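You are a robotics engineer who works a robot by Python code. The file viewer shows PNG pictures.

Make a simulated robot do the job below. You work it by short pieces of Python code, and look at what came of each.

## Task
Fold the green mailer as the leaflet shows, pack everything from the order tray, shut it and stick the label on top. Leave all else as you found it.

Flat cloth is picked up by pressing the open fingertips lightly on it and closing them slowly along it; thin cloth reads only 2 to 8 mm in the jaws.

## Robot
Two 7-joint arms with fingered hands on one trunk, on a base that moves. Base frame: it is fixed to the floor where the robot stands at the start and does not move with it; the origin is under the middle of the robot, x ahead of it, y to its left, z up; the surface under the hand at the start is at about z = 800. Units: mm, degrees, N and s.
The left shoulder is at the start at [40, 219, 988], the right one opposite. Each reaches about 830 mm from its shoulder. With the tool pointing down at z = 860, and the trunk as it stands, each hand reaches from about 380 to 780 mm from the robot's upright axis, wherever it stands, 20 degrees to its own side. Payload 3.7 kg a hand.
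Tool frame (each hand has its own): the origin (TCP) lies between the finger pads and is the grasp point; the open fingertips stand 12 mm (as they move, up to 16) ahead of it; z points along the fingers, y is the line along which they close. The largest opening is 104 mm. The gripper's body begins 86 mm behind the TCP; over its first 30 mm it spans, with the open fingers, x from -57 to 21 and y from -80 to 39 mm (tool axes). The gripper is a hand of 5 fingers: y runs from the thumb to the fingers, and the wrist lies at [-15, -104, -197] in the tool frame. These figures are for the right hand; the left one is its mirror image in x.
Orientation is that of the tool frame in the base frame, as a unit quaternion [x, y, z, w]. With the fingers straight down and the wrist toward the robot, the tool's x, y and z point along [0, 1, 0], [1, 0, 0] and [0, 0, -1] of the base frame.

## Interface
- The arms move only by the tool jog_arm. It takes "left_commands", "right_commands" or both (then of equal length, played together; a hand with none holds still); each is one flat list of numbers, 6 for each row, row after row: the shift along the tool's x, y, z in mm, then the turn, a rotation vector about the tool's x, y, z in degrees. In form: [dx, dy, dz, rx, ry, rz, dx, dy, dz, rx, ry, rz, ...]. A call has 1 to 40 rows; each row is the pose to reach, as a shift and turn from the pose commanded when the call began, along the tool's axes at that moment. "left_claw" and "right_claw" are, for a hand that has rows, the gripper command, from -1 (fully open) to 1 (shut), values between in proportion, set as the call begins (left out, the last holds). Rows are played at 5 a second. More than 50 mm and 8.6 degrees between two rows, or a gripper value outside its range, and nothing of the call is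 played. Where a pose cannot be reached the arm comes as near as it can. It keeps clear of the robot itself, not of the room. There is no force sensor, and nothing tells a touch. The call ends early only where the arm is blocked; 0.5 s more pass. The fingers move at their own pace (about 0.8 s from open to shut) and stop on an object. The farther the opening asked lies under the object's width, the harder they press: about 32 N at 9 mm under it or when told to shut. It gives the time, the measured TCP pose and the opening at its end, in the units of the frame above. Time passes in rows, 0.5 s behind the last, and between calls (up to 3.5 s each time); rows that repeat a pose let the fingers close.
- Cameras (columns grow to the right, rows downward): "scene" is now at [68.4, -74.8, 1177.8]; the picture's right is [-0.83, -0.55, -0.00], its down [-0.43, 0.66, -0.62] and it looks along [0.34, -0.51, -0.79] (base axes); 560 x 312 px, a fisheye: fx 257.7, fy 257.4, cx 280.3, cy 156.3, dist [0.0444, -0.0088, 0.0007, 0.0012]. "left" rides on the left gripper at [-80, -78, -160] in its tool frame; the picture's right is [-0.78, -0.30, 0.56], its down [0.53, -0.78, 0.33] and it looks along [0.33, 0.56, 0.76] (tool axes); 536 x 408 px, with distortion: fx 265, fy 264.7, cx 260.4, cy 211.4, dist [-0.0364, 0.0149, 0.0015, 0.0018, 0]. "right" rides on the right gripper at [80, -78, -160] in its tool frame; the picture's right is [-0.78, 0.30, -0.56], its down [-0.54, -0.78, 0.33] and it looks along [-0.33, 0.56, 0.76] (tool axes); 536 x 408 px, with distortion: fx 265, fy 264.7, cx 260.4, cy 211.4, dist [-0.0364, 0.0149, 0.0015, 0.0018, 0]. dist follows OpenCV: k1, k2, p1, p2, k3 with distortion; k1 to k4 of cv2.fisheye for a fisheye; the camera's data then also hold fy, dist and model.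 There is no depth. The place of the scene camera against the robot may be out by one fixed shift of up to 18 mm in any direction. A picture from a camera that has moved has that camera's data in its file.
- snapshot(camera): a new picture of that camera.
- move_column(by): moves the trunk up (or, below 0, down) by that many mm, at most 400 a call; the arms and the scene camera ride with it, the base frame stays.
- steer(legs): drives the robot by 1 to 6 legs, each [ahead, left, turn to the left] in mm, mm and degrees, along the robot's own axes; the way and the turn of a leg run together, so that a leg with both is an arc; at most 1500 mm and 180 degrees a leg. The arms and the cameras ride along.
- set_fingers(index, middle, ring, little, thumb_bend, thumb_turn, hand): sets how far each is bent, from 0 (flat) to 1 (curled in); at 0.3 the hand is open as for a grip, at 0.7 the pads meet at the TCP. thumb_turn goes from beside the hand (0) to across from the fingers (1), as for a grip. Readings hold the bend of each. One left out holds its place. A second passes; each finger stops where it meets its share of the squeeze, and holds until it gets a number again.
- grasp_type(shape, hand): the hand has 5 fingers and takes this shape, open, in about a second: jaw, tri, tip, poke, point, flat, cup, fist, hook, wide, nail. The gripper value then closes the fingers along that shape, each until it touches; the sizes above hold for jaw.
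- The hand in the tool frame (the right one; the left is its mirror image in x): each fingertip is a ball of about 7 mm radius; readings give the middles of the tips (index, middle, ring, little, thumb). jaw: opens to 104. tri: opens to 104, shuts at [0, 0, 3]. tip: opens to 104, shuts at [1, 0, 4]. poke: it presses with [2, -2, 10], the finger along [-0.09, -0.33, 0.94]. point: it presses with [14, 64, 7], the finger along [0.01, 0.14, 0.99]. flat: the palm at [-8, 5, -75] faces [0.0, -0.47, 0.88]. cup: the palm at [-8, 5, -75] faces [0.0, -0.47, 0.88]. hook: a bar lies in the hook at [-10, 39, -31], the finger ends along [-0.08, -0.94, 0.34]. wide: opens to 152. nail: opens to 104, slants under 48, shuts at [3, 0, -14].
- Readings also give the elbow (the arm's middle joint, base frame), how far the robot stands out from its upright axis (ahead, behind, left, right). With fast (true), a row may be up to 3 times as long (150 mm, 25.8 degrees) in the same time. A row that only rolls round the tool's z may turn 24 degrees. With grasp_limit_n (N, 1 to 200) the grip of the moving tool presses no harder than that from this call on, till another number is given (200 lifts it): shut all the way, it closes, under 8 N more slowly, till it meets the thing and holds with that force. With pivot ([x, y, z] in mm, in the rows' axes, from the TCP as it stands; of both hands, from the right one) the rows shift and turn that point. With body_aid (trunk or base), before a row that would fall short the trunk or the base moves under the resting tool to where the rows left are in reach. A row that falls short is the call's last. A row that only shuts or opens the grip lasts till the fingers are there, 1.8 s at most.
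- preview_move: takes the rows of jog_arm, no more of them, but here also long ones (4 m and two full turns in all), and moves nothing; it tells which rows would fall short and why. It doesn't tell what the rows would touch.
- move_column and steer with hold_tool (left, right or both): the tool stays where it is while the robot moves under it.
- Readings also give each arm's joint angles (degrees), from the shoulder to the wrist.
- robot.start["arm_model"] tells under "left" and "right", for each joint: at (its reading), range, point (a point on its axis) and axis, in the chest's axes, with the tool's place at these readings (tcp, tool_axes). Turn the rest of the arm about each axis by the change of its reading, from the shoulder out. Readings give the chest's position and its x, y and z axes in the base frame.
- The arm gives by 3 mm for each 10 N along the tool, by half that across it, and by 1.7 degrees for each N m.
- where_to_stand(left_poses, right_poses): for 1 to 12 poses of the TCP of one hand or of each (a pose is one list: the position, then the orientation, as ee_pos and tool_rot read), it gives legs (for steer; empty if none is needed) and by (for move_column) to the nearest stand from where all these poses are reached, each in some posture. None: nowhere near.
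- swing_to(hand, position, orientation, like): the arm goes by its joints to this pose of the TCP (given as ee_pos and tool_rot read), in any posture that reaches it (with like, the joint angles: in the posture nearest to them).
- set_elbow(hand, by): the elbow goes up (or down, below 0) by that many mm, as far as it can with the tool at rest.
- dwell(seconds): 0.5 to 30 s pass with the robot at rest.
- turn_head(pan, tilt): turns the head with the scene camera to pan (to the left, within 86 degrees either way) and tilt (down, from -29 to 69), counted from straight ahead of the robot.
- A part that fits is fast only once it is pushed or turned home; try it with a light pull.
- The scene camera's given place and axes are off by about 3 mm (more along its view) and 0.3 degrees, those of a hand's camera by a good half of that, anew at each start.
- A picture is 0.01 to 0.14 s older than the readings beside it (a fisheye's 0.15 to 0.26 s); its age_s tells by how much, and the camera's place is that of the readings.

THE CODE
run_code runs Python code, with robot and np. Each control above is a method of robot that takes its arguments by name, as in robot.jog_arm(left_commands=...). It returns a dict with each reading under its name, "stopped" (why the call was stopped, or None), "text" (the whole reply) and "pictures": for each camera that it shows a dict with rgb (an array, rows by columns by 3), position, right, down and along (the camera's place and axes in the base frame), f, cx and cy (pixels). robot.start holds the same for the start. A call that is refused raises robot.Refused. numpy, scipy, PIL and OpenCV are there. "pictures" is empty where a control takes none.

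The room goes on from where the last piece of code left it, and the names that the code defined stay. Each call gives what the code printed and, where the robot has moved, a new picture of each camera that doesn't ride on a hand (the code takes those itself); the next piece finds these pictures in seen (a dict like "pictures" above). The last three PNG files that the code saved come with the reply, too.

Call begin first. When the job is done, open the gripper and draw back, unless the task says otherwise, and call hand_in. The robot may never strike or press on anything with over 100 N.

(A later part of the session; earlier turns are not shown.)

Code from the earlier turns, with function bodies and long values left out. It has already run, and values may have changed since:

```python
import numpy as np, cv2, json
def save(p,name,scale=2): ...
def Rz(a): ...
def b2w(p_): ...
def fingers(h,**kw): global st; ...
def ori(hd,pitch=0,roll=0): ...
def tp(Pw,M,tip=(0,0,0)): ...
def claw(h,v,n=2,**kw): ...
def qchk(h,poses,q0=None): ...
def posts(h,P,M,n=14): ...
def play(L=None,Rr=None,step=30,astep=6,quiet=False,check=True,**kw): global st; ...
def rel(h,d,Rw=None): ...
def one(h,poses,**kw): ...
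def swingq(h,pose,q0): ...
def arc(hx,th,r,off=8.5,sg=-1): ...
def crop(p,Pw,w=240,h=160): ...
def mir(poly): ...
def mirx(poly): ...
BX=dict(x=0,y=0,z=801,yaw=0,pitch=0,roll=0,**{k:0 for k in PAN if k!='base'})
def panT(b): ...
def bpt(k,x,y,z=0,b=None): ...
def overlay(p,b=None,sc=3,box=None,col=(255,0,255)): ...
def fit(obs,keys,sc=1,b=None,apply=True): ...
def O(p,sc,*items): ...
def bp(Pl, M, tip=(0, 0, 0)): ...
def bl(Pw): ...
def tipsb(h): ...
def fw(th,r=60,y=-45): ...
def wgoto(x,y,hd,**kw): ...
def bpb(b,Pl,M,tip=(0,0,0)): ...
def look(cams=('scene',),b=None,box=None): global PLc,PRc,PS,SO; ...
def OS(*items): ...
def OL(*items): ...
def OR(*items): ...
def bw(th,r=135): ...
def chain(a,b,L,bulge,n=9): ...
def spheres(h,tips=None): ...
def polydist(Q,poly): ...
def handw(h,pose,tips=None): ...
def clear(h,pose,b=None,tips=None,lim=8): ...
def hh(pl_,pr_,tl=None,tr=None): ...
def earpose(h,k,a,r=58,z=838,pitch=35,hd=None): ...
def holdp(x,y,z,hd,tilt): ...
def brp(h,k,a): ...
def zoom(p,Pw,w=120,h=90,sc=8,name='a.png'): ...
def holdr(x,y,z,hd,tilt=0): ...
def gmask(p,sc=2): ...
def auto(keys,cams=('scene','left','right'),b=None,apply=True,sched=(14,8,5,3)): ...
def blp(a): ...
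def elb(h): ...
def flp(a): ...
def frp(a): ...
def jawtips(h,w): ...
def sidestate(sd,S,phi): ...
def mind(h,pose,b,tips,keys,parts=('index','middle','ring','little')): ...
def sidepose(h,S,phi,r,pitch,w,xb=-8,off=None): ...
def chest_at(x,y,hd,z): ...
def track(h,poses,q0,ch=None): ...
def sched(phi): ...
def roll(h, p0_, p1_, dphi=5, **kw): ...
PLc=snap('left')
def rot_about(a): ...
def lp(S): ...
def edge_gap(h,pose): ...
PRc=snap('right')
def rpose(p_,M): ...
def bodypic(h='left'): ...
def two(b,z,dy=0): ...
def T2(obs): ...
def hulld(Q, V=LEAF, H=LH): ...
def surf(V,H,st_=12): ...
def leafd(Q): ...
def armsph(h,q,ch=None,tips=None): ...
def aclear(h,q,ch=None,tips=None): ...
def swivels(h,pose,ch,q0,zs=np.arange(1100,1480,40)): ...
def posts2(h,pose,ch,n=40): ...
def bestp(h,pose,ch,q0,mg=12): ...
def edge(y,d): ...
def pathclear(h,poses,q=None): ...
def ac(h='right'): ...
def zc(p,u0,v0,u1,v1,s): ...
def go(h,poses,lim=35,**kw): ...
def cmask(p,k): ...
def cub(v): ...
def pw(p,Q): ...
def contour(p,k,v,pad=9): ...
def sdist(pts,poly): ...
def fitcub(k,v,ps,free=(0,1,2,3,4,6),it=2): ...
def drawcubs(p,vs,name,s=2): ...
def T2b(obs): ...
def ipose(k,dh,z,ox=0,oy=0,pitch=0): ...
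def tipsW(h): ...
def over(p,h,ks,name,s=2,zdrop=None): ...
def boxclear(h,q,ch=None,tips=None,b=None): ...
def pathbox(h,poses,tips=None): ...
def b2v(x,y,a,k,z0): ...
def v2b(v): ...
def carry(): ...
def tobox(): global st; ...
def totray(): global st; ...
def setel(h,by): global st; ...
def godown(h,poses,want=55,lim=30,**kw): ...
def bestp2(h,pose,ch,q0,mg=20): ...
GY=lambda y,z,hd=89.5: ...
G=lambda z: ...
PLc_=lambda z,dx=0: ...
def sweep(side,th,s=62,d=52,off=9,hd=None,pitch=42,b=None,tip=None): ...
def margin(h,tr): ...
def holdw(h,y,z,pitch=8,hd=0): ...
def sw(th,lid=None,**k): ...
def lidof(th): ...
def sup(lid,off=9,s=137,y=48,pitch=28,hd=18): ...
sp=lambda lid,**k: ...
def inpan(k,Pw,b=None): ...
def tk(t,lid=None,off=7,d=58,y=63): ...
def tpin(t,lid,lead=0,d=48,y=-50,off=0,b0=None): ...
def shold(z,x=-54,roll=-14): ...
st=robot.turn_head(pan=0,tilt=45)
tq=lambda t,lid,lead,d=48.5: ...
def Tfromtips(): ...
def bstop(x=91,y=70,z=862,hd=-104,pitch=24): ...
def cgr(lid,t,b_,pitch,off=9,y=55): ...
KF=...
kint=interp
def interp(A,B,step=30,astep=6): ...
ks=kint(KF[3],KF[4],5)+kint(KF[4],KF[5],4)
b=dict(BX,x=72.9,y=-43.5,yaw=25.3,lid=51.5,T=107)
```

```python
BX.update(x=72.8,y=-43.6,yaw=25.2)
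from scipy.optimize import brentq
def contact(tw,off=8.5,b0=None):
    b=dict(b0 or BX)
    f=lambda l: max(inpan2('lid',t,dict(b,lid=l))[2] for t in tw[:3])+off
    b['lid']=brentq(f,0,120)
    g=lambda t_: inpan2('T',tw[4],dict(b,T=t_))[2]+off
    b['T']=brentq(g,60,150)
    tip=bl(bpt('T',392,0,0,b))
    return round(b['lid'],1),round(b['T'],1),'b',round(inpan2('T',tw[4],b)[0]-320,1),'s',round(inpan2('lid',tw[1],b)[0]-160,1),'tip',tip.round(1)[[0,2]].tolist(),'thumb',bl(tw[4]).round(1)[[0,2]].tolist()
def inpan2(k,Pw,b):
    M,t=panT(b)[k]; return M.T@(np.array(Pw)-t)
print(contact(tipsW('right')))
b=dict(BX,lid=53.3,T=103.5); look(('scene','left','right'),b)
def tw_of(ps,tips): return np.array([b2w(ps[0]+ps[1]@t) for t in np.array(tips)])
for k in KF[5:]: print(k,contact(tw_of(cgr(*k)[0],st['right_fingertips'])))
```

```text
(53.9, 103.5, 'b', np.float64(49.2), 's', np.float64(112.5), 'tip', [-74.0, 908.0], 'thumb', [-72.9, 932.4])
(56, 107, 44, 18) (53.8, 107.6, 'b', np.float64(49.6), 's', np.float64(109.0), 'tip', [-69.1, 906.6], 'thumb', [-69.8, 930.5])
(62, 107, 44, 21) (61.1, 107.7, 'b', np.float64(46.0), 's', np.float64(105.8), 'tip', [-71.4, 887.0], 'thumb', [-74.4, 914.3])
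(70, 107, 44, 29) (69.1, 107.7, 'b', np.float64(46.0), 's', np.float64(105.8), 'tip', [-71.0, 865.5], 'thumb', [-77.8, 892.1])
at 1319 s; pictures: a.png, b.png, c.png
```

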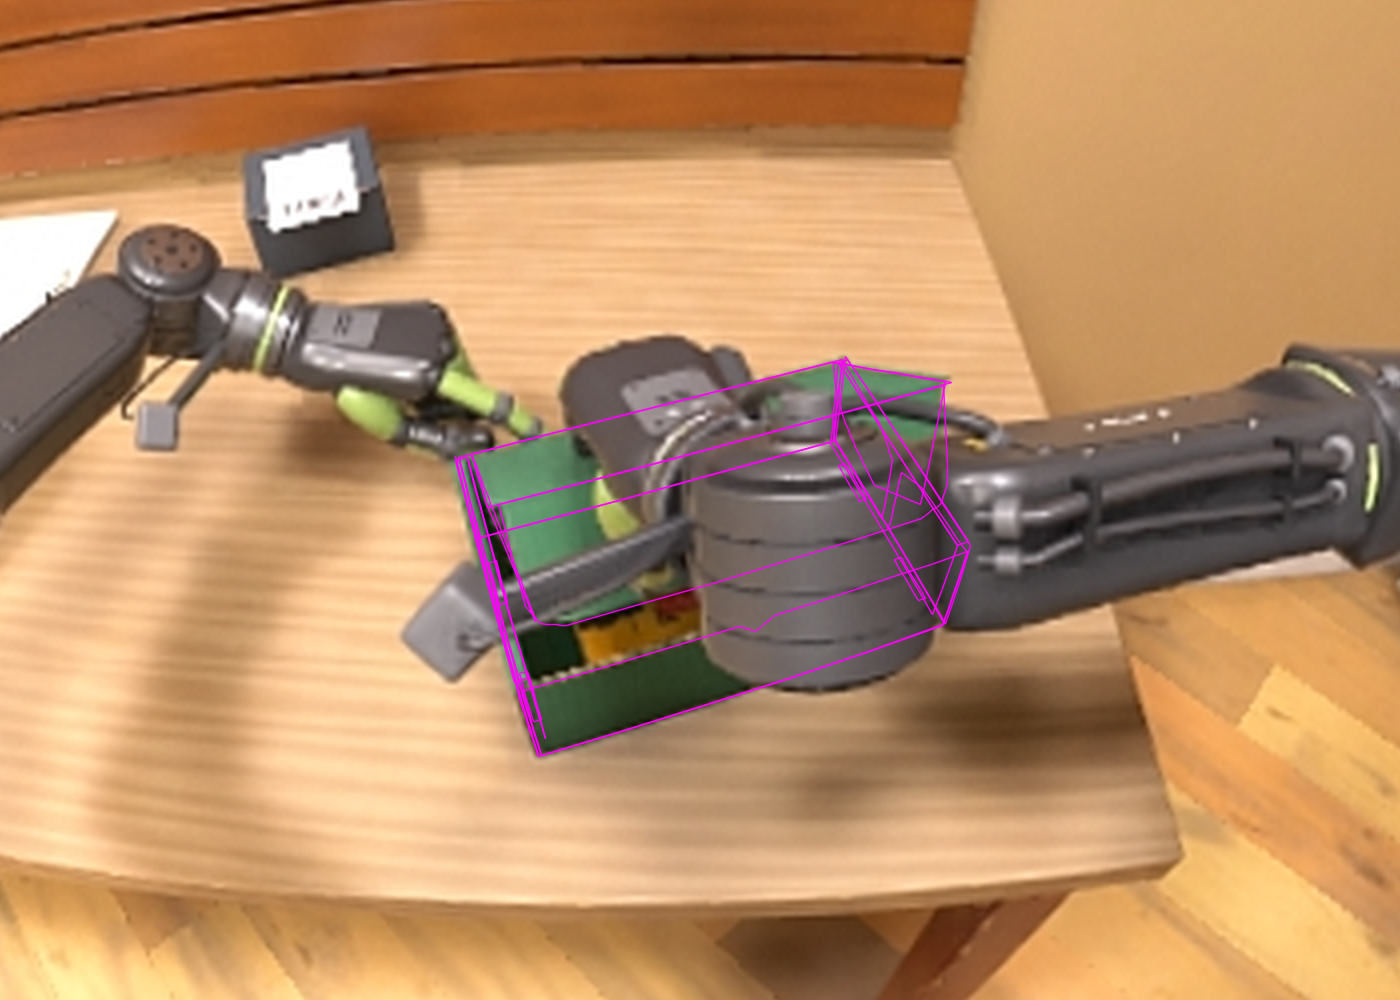

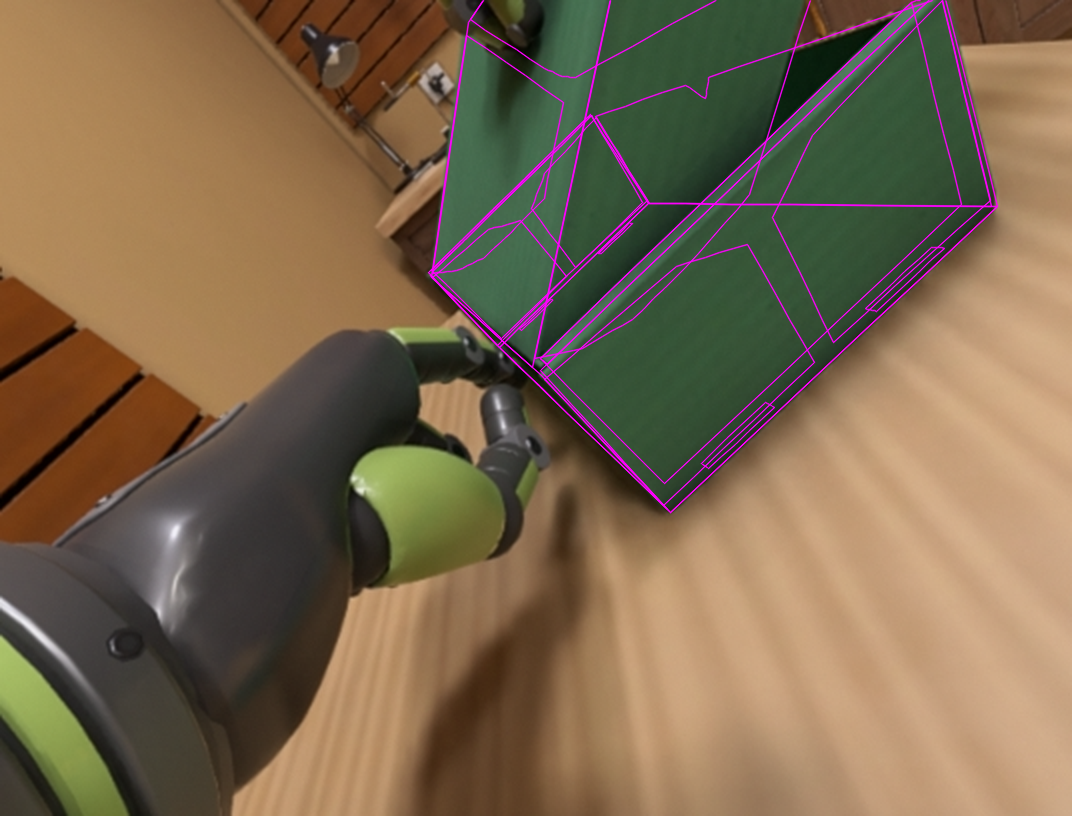

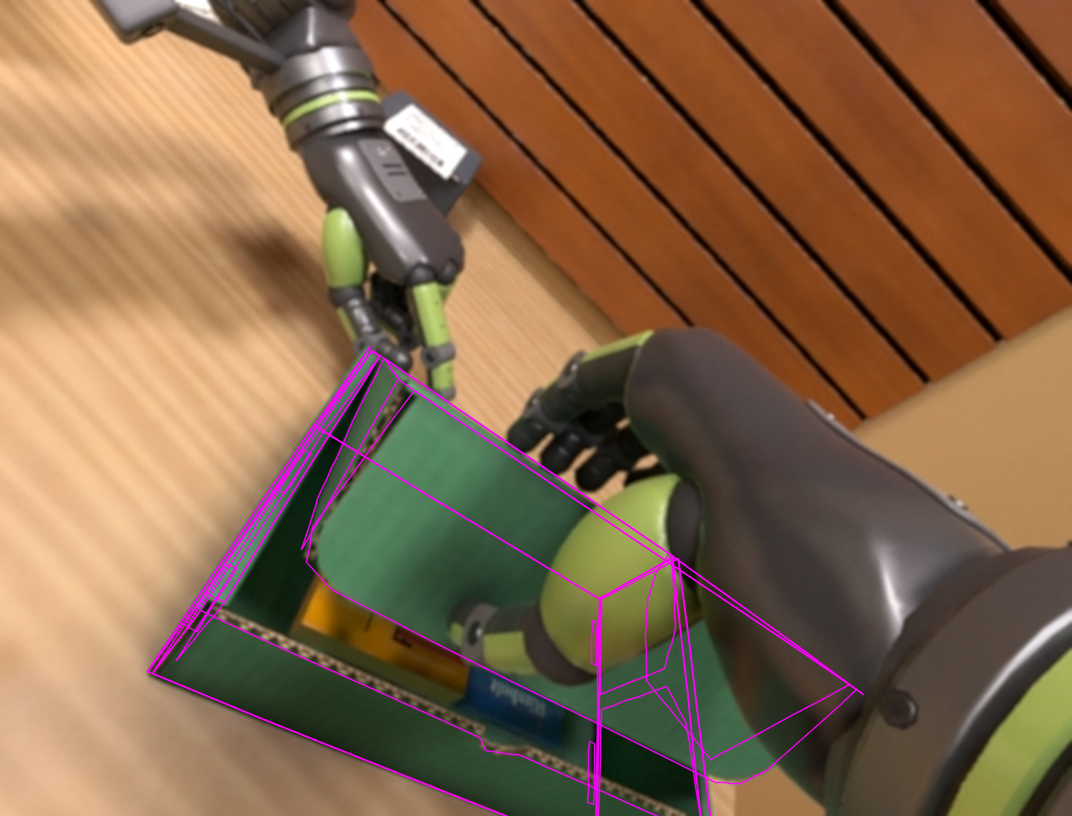

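```python
ks=kint(KF[5],KF[6],3)
one('right',[cgr(*k)[0] for k in ks],step=6)
c_=contact(tipsW('right')); print(c_)
b=dict(BX,lid=c_[0],T=c_[1]); look(('scene','left','right'),b)
auto(['x','y','yaw','lid','T'],b=b,apply=False,sched=(8,5,3))
save(zc(PRc,60,160,460,408,3),'a.png',1)
```

```text
right err ([-1.2, 1.0, 2.4], [-0.1, -0.2, 0.2]) q [74, 21, -91, 129, 16, -89, 85]
(60.7, 104.0, 'b', np.float64(47.7), 's', np.float64(109.7), 'tip', [-75.8, 889.1], 'thumb', [-77.4, 914.8])
{'x': 73.9, 'y': -44.1, 'yaw': 25.0, 'lid': 59.6, 'T': 104.2} n [252, 265, 192] rms 1.31
at 1320 s; pictures: scene, b.png, c.png, a.png
```

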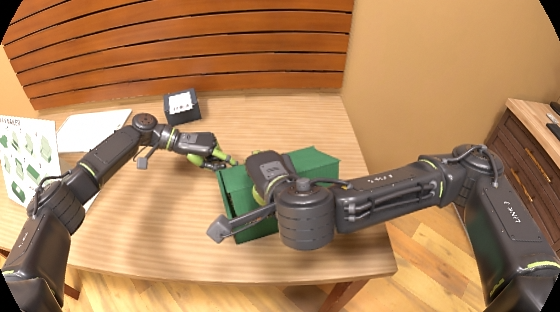

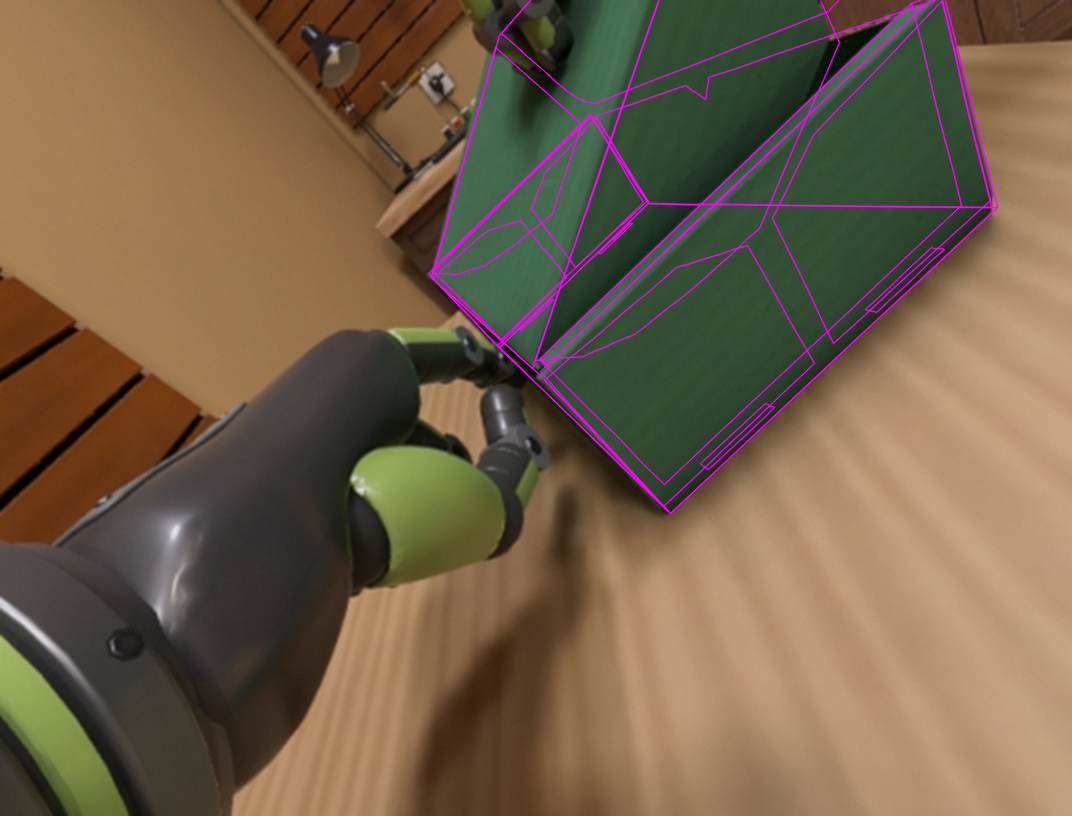

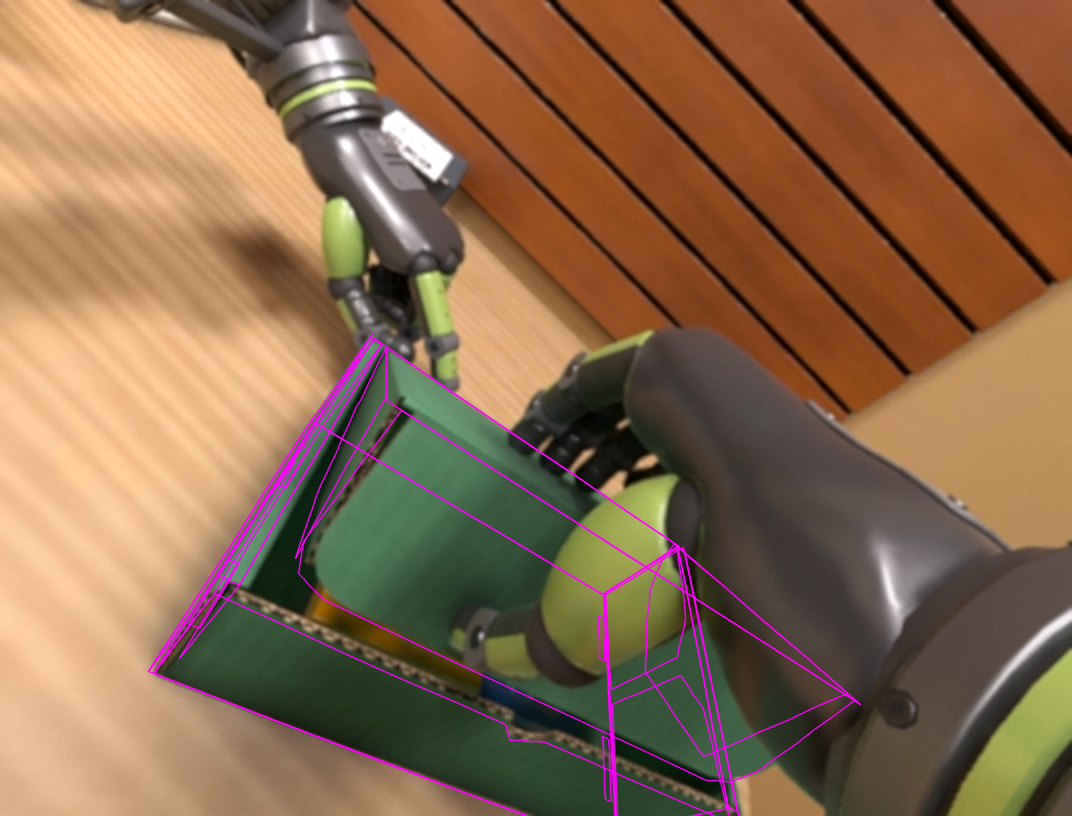

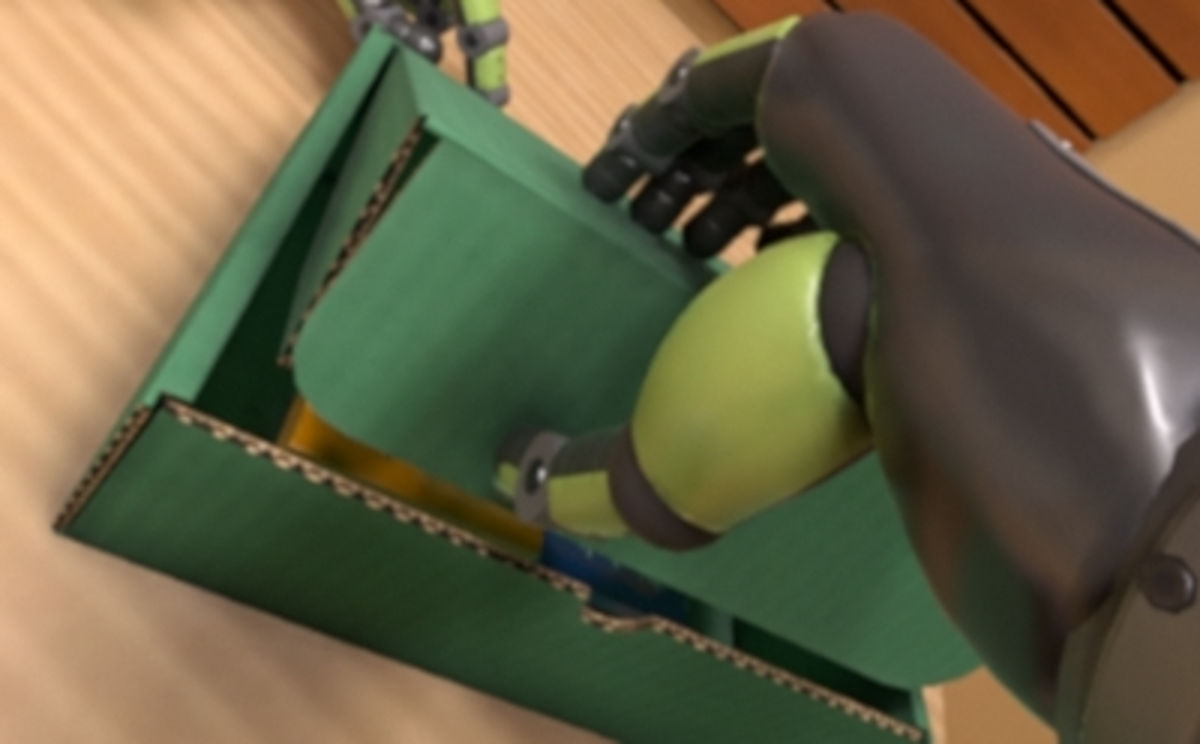

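```python
BX.update(x=73.7,y=-44,yaw=25.0)
k1=(62.5,109,44,21.5); k2=(70,109,44,29)
ks=[k1]+kint(k1,k2,4)
one('right',[cgr(*k)[0] for k in ks],step=5)
c_=contact(tipsW('right')); print(c_)
b=dict(BX,lid=c_[0],T=c_[1]); look(('scene','left','right'),b)
auto(['x','y','yaw','lid','T'],b=b,apply=False,sched=(8,5,3))
save(zc(PRc,60,160,460,408,3),'a.png',1)
```

```text
right err ([-0.2, 1.2, 0.7], [0.2, -0.5, 0.5]) q [70, 22, -99, 130, -1, -89, 90]
(69.1, 110.3, 'b', np.float64(45.7), 's', np.float64(106.4), 'tip', [-67.7, 865.4], 'thumb', [-75.7, 891.8])
{'x': 74.2, 'y': -43.3, 'yaw': 24.8, 'lid': 67.3, 'T': 114.3} n [283, 319, 183] rms 1.11
at 1322 s; pictures: scene, b.png, c.png, a.png
```

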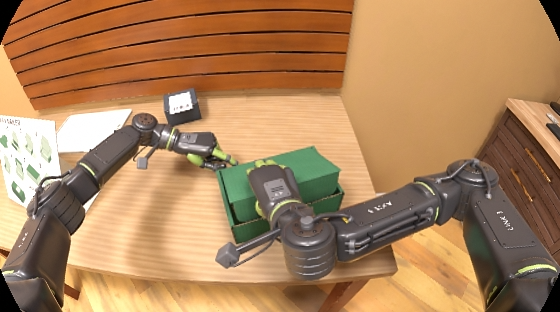

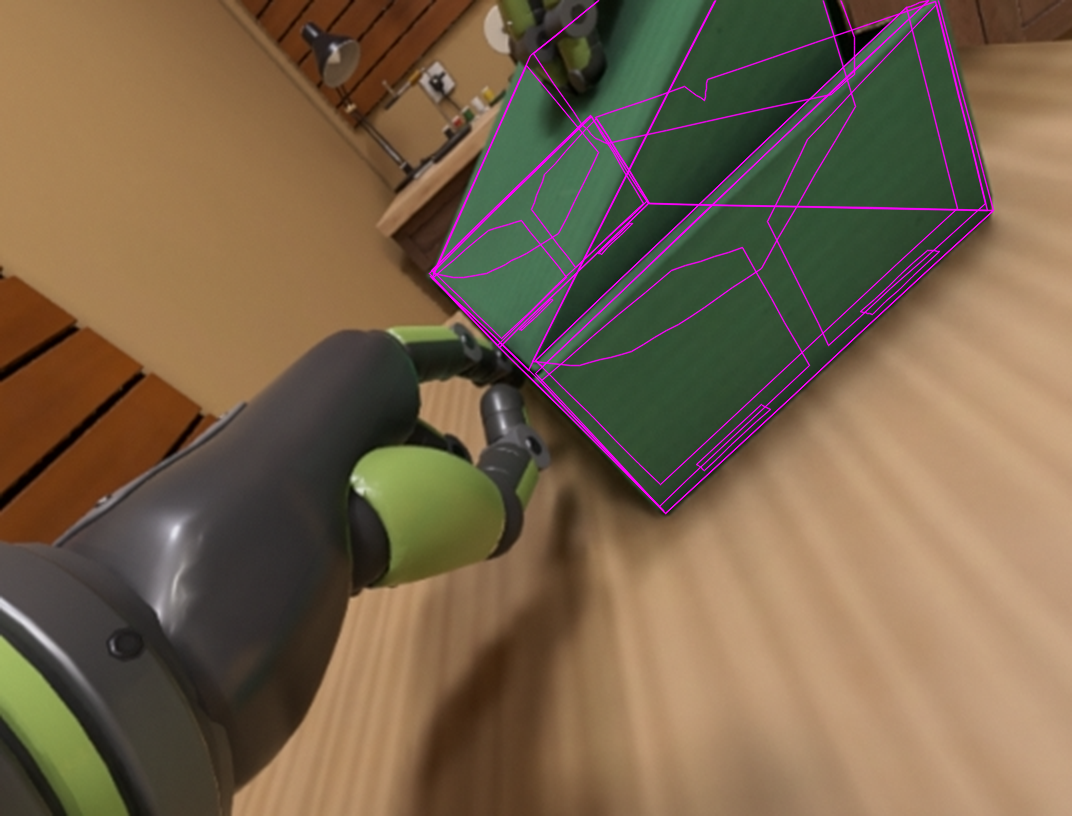

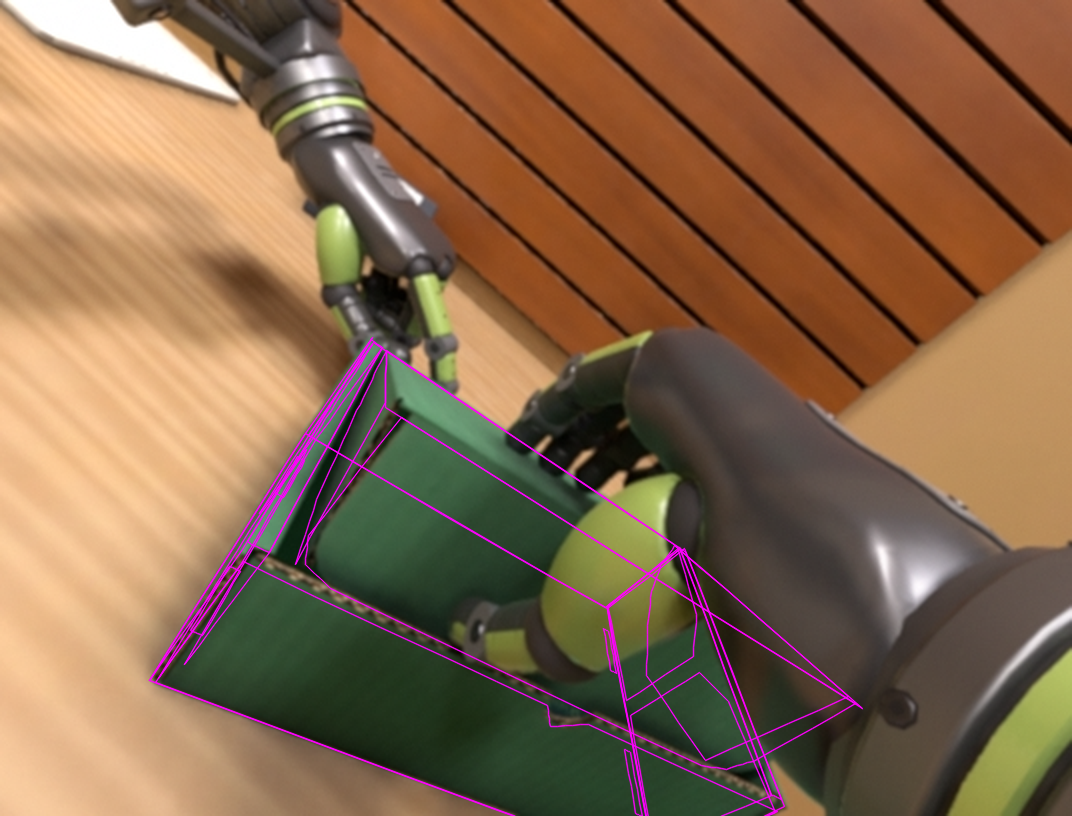

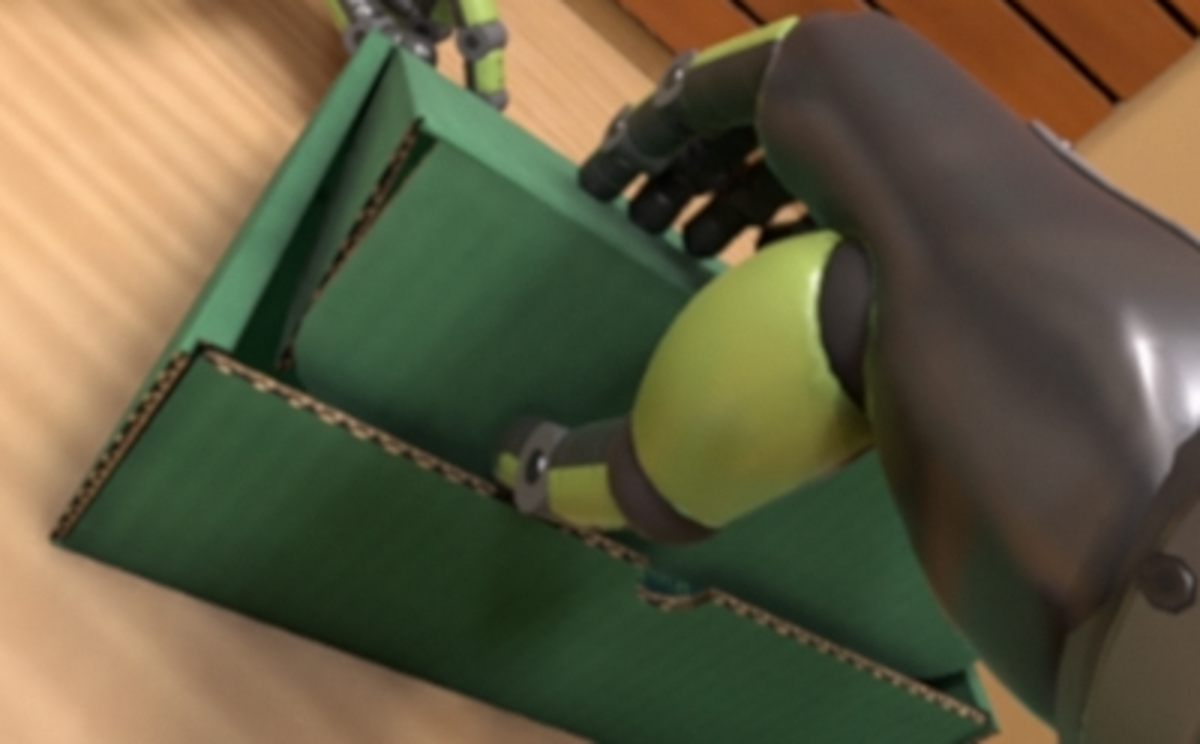

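```python
BX.update(x=74.2,y=-43.5,yaw=24.9)
MT=np.array(st['right_fingertips'][1])
def lp(lid,s,pitch,y=43.5,off=8.5,tip=None):
    b=dict(BX,lid=lid); return tp(bpt('lid',160+s,y,-off,b),Rz(b['yaw'])@ori(0,pitch),MT if tip is None else tip)
print(inpan('lid',tipsW('right')[1],dict(BX,lid=69)))
for k in [(69,106,29),(70,106,25),(71,106,20),(72,106,17)]:
    ps=lp(*k); tw=tw_of(ps,st['right_fingertips']); print(k,contact(tw),clear('right',ps,dict(BX,lid=k[0],T=101)))
T3=jawtips('right',58); T3[4]=[0,-60,2]
for k in [(72,106,17),(80,106,17),(85,106,12),(90,106,10),(90,106,20)]:
    ps=lp(*k); print(k,bl(tw_of(ps,T3)[4]).round(),clear('right',ps,dict(BX,lid=k[0],T=95),T3), track('right',[ps],st['right_joint angles']))
```

```text
[267.1  45.6  -9.1]
(69, 106, 29) (69.6, 110.3, 'b', np.float64(44.9), 's', np.float64(105.9), 'tip', [-67.6, 864.1], 'thumb', [-75.8, 891.3]) T/thumbT:-8 lid/indexT:-1 lid/middleT:-0 lid/ringT:2 T/thumb:3 lid/index:7 F/thumbT:7
(70, 106, 25) (70.6, 106.2, 'b', np.float64(39.8), 's', np.float64(105.9), 'tip', [-72.4, 861.5], 'thumb', [-78.8, 894.1]) T/thumbT:-4 lid/indexT:-1 lid/middleT:-0 lid/ringT:3 T/thumb:6 lid/index:7
(71, 106, 20) (71.7, 100.7, 'b', np.float64(33.8), 's', np.float64(105.9), 'tip', [-78.9, 859.2], 'thumb', [-81.9, 898.2]) lid/indexT:-1 lid/middleT:-0 T/thumbT:0 lid/ringT:3 lid/index:8
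(72, 106, 17) (72.7, 96.5, 'b', np.float64(29.9), 's', np.float64(105.9), 'tip', [-83.8, 857.2], 'thumb', [-83.9, 900.1]) lid/indexT:-1 lid/middleT:-0 T/thumbT:2 lid/ringT:3 lid/index:8
(72, 106, 17) [-108.   54.  894.] lid/middleT:-1 lid/indexT:-0 lid/ringT:3 [([73, 22, -92, 128, 19, -88, 85], 0.0)]
(80, 106, 17) [-112.   54.  880.] lid/middleT:-1 lid/indexT:-0 lid/ringT:3 [([72, 22, -94, 128, 16, -88, 86], 0.0)]
(85, 106, 12) [-116.   54.  879.] lid/middleT:-1 lid/indexT:-0 lid/ringT:4 [([72, 22, -92, 126, 23, -87, 84], 0.0)]
(90, 106, 10) [-118.   54.  873.] lid/middleT:-1 lid/indexT:-0 lid/ringT:4 [([72, 22, -92, 125, 25, -87, 83], 0.0)]
(90, 106, 20) [-114.   54.  857.] lid/middleT:-1 lid/indexT:-0 lid/ringT:4 [([69, 23, -98, 128, 8, -87, 89], 0.0)]
at 1322 s; pictures: none, as the robot has not moved
```

```python
one('right',[lp(*k) for k in [(69.5,106.5,27),(70,106.5,25),(71,106.5,21),(72,106.5,17)]],step=5)
fingers('right',thumb_bend=0.3)
print(st['right_fingertips'])
b=dict(BX,lid=72,T=100); look(('scene','left','right'),b)
save(zc(PRc,60,160,460,408,3),'a.png',1)
```

```text
right err ([0.3, 1.1, 1.1], [0.1, -0.6, 0.1]) q [73, 21, -91, 128, 18, -89, 85]
[[4.7, 36.0, 4.0], [-10.5, 37.3, 3.8], [-27.6, 36.3, -0.1], [-42.6, 39.4, -11.1], [-4.3, -60.2, 1.0]]
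at 1325 s; pictures: scene, b.png, c.png, a.png
```

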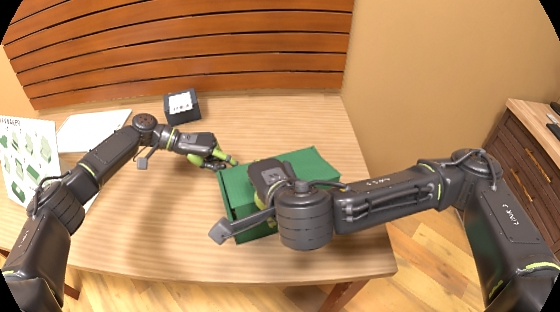

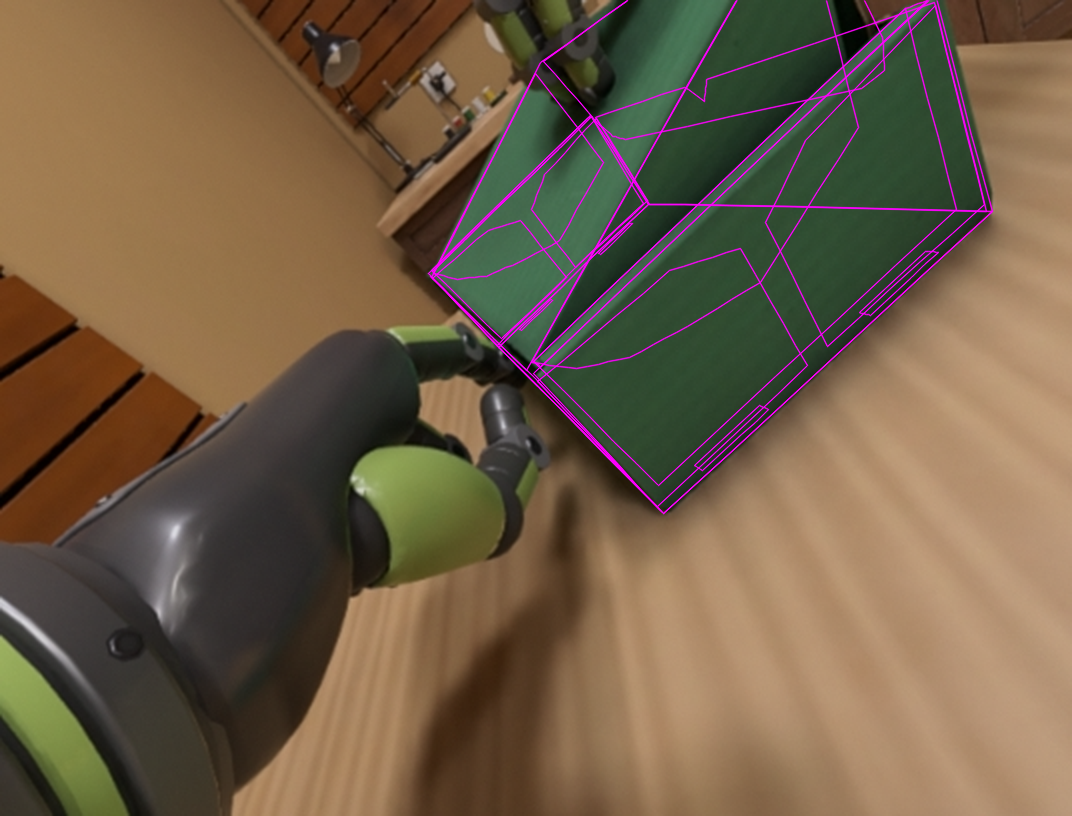

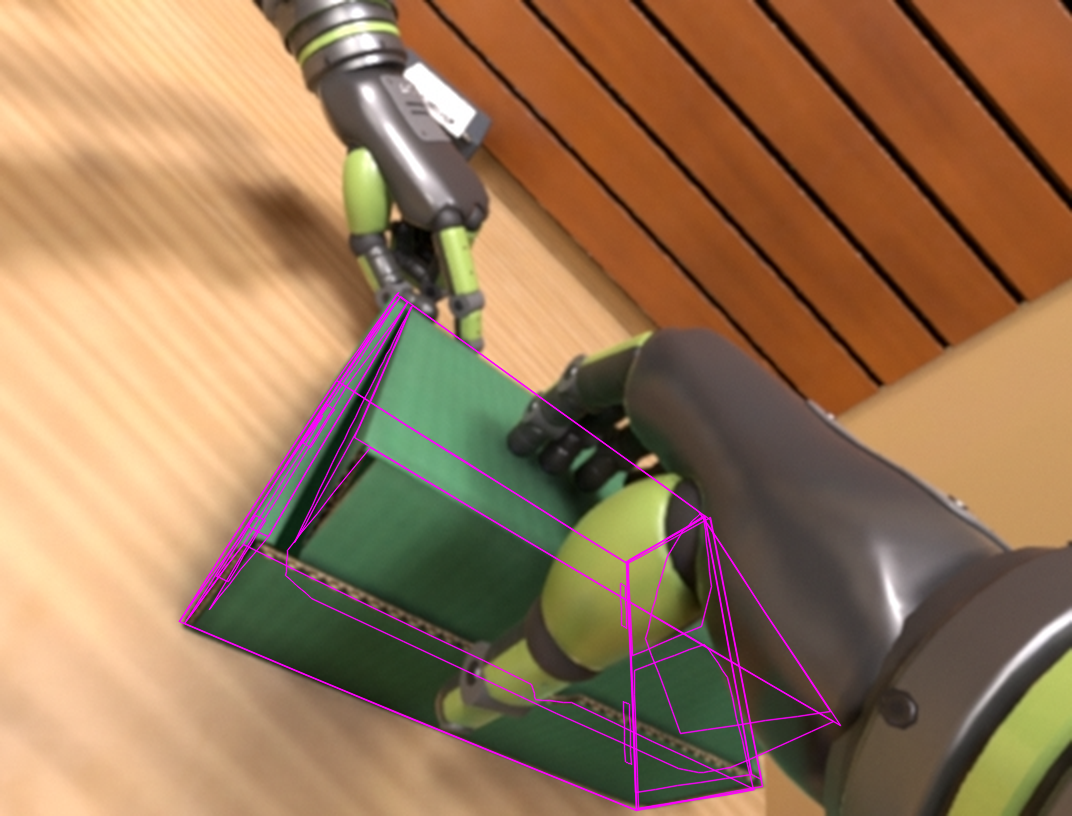

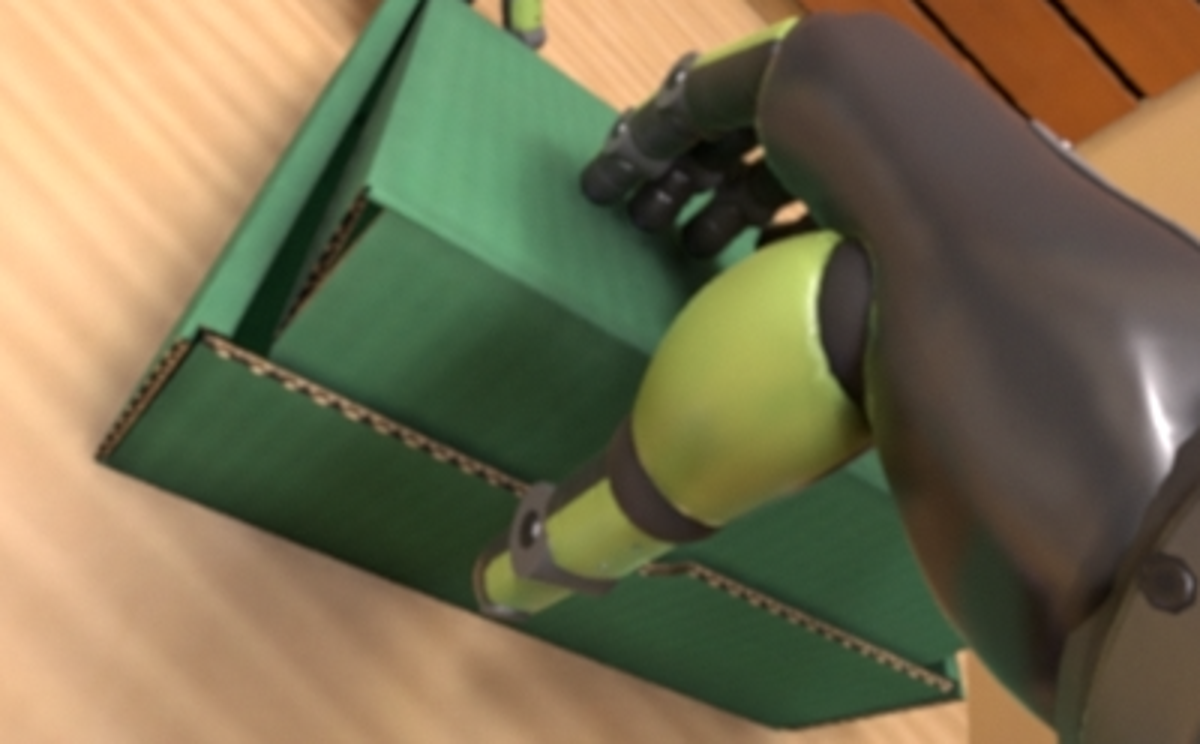

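```python
one('right',[lp(l,106.5,p_) for l,p_ in [(75,16.5),(78,16),(81,15),(84,14),(86,13)]],step=5)
print(st['right_fingertips'], bl(tipsW('right')[1]))
b=dict(BX,lid=85,T=93); look(('scene','left','right'),b)
save(zc(PRc,60,160,460,408,3),'a.png',1)
```

```text
right err ([0.6, -0.5, 2.8], [0.0, -0.3, 0.2]) q [72, 21, -92, 126, 22, -88, 85]
[[4.7, 36.0, 4.0], [-10.8, 38.1, 3.7], [-27.6, 36.3, -0.1], [-42.6, 39.4, -11.1], [-4.3, -60.2, 1.0]] [-20.23658338  42.98784064 898.97706316]
at 1327 s; pictures: scene, b.png, c.png, a.png
```

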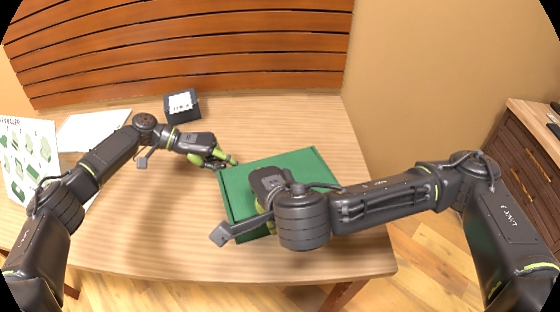

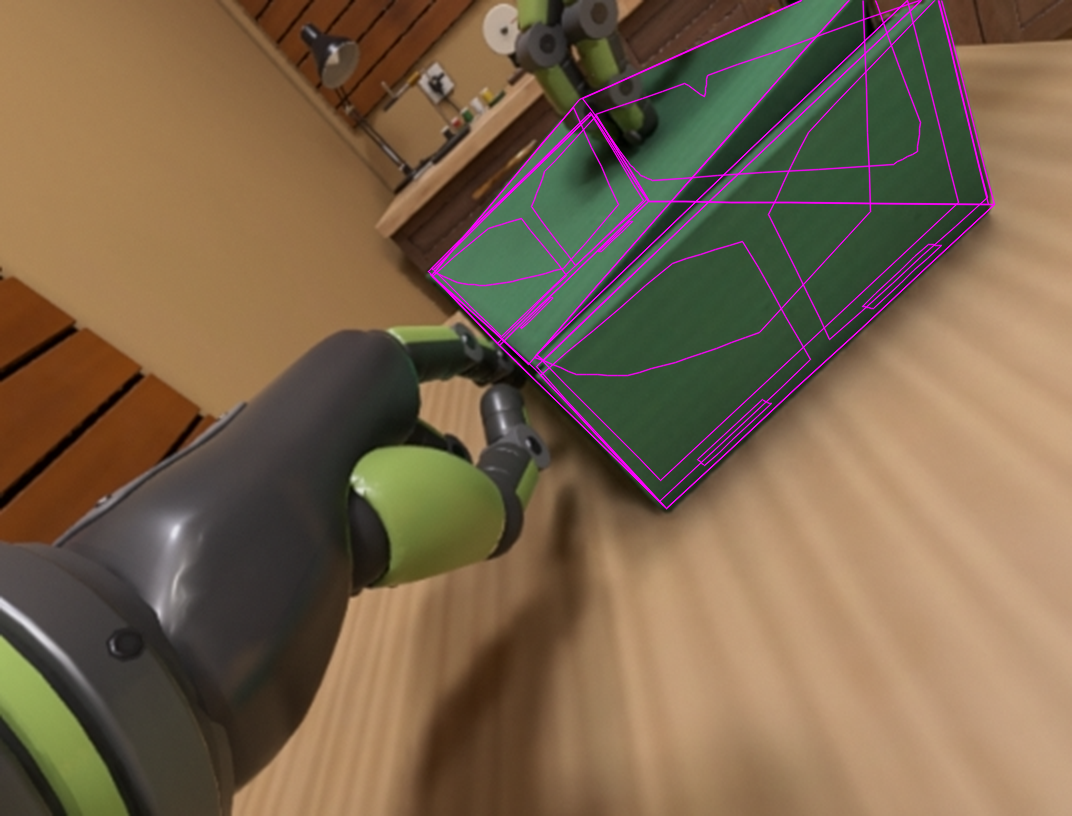

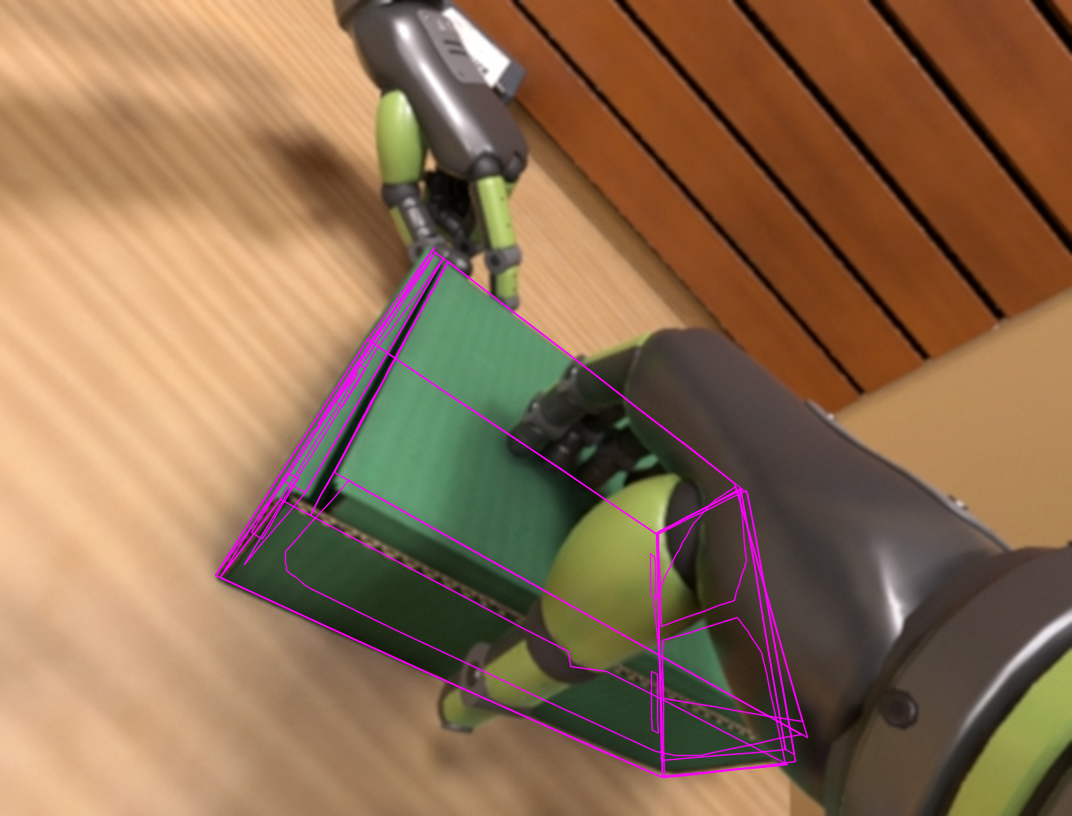

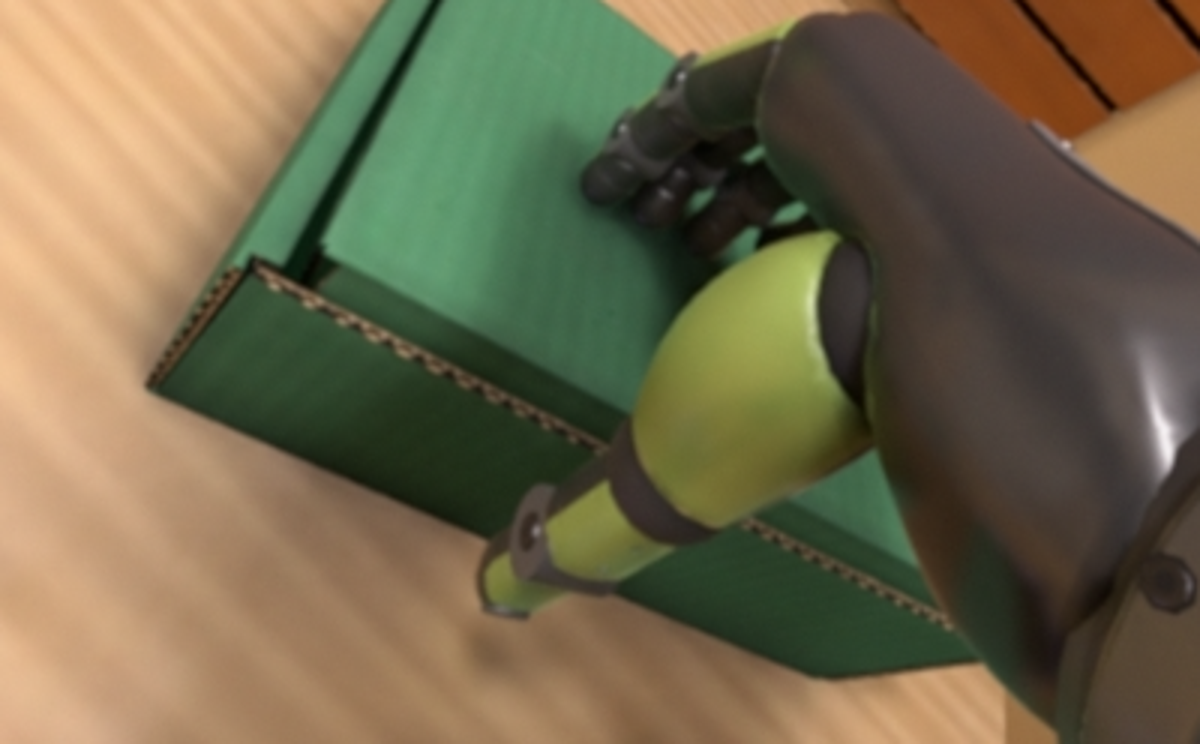

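```python
for l in (88,90,92):
    one('right',[lp(l,106.5,13)],step=3)
    print(l,st['right_fingertips'][:3], bl(tipsW('right')[1]).round(1))
b=dict(BX,lid=90,T=91); look(('scene','left','right'),b)
save(zc(PRc,60,160,460,408,3),'a.png',1); save(PLc,'b.png',2)
```

```text
right err ([0.6, -0.3, 1.6], [0.2, -0.2, 0.1]) q [72, 21, -93, 126, 21, -88, 85]
88 [[4.7, 36.0, 4.0], [-10.8, 38.1, 3.7], [-27.6, 36.3, -0.1]] [-20.8  43.1 893.9]
right err ([0.6, -0.3, 0.3], [0.2, -0.2, 0.1]) q [71, 22, -93, 126, 20, -87, 85]
90 [[4.7, 36.0, 4.0], [-10.8, 38.1, 3.7], [-27.6, 36.3, -0.1]] [-21.3  43.1 888.9]
right err ([0.3, 0.4, 1.5], [0.2, -0.2, 0.1]) q [71, 22, -93, 126, 20, -87, 85]
92 [[4.7, 36.0, 4.0], [-10.8, 38.1, 3.7], [-27.6, 36.3, -0.1]] [-21.8  43.8 886.4]
at 1329 s; pictures: scene, c.png, a.png, b.png
```

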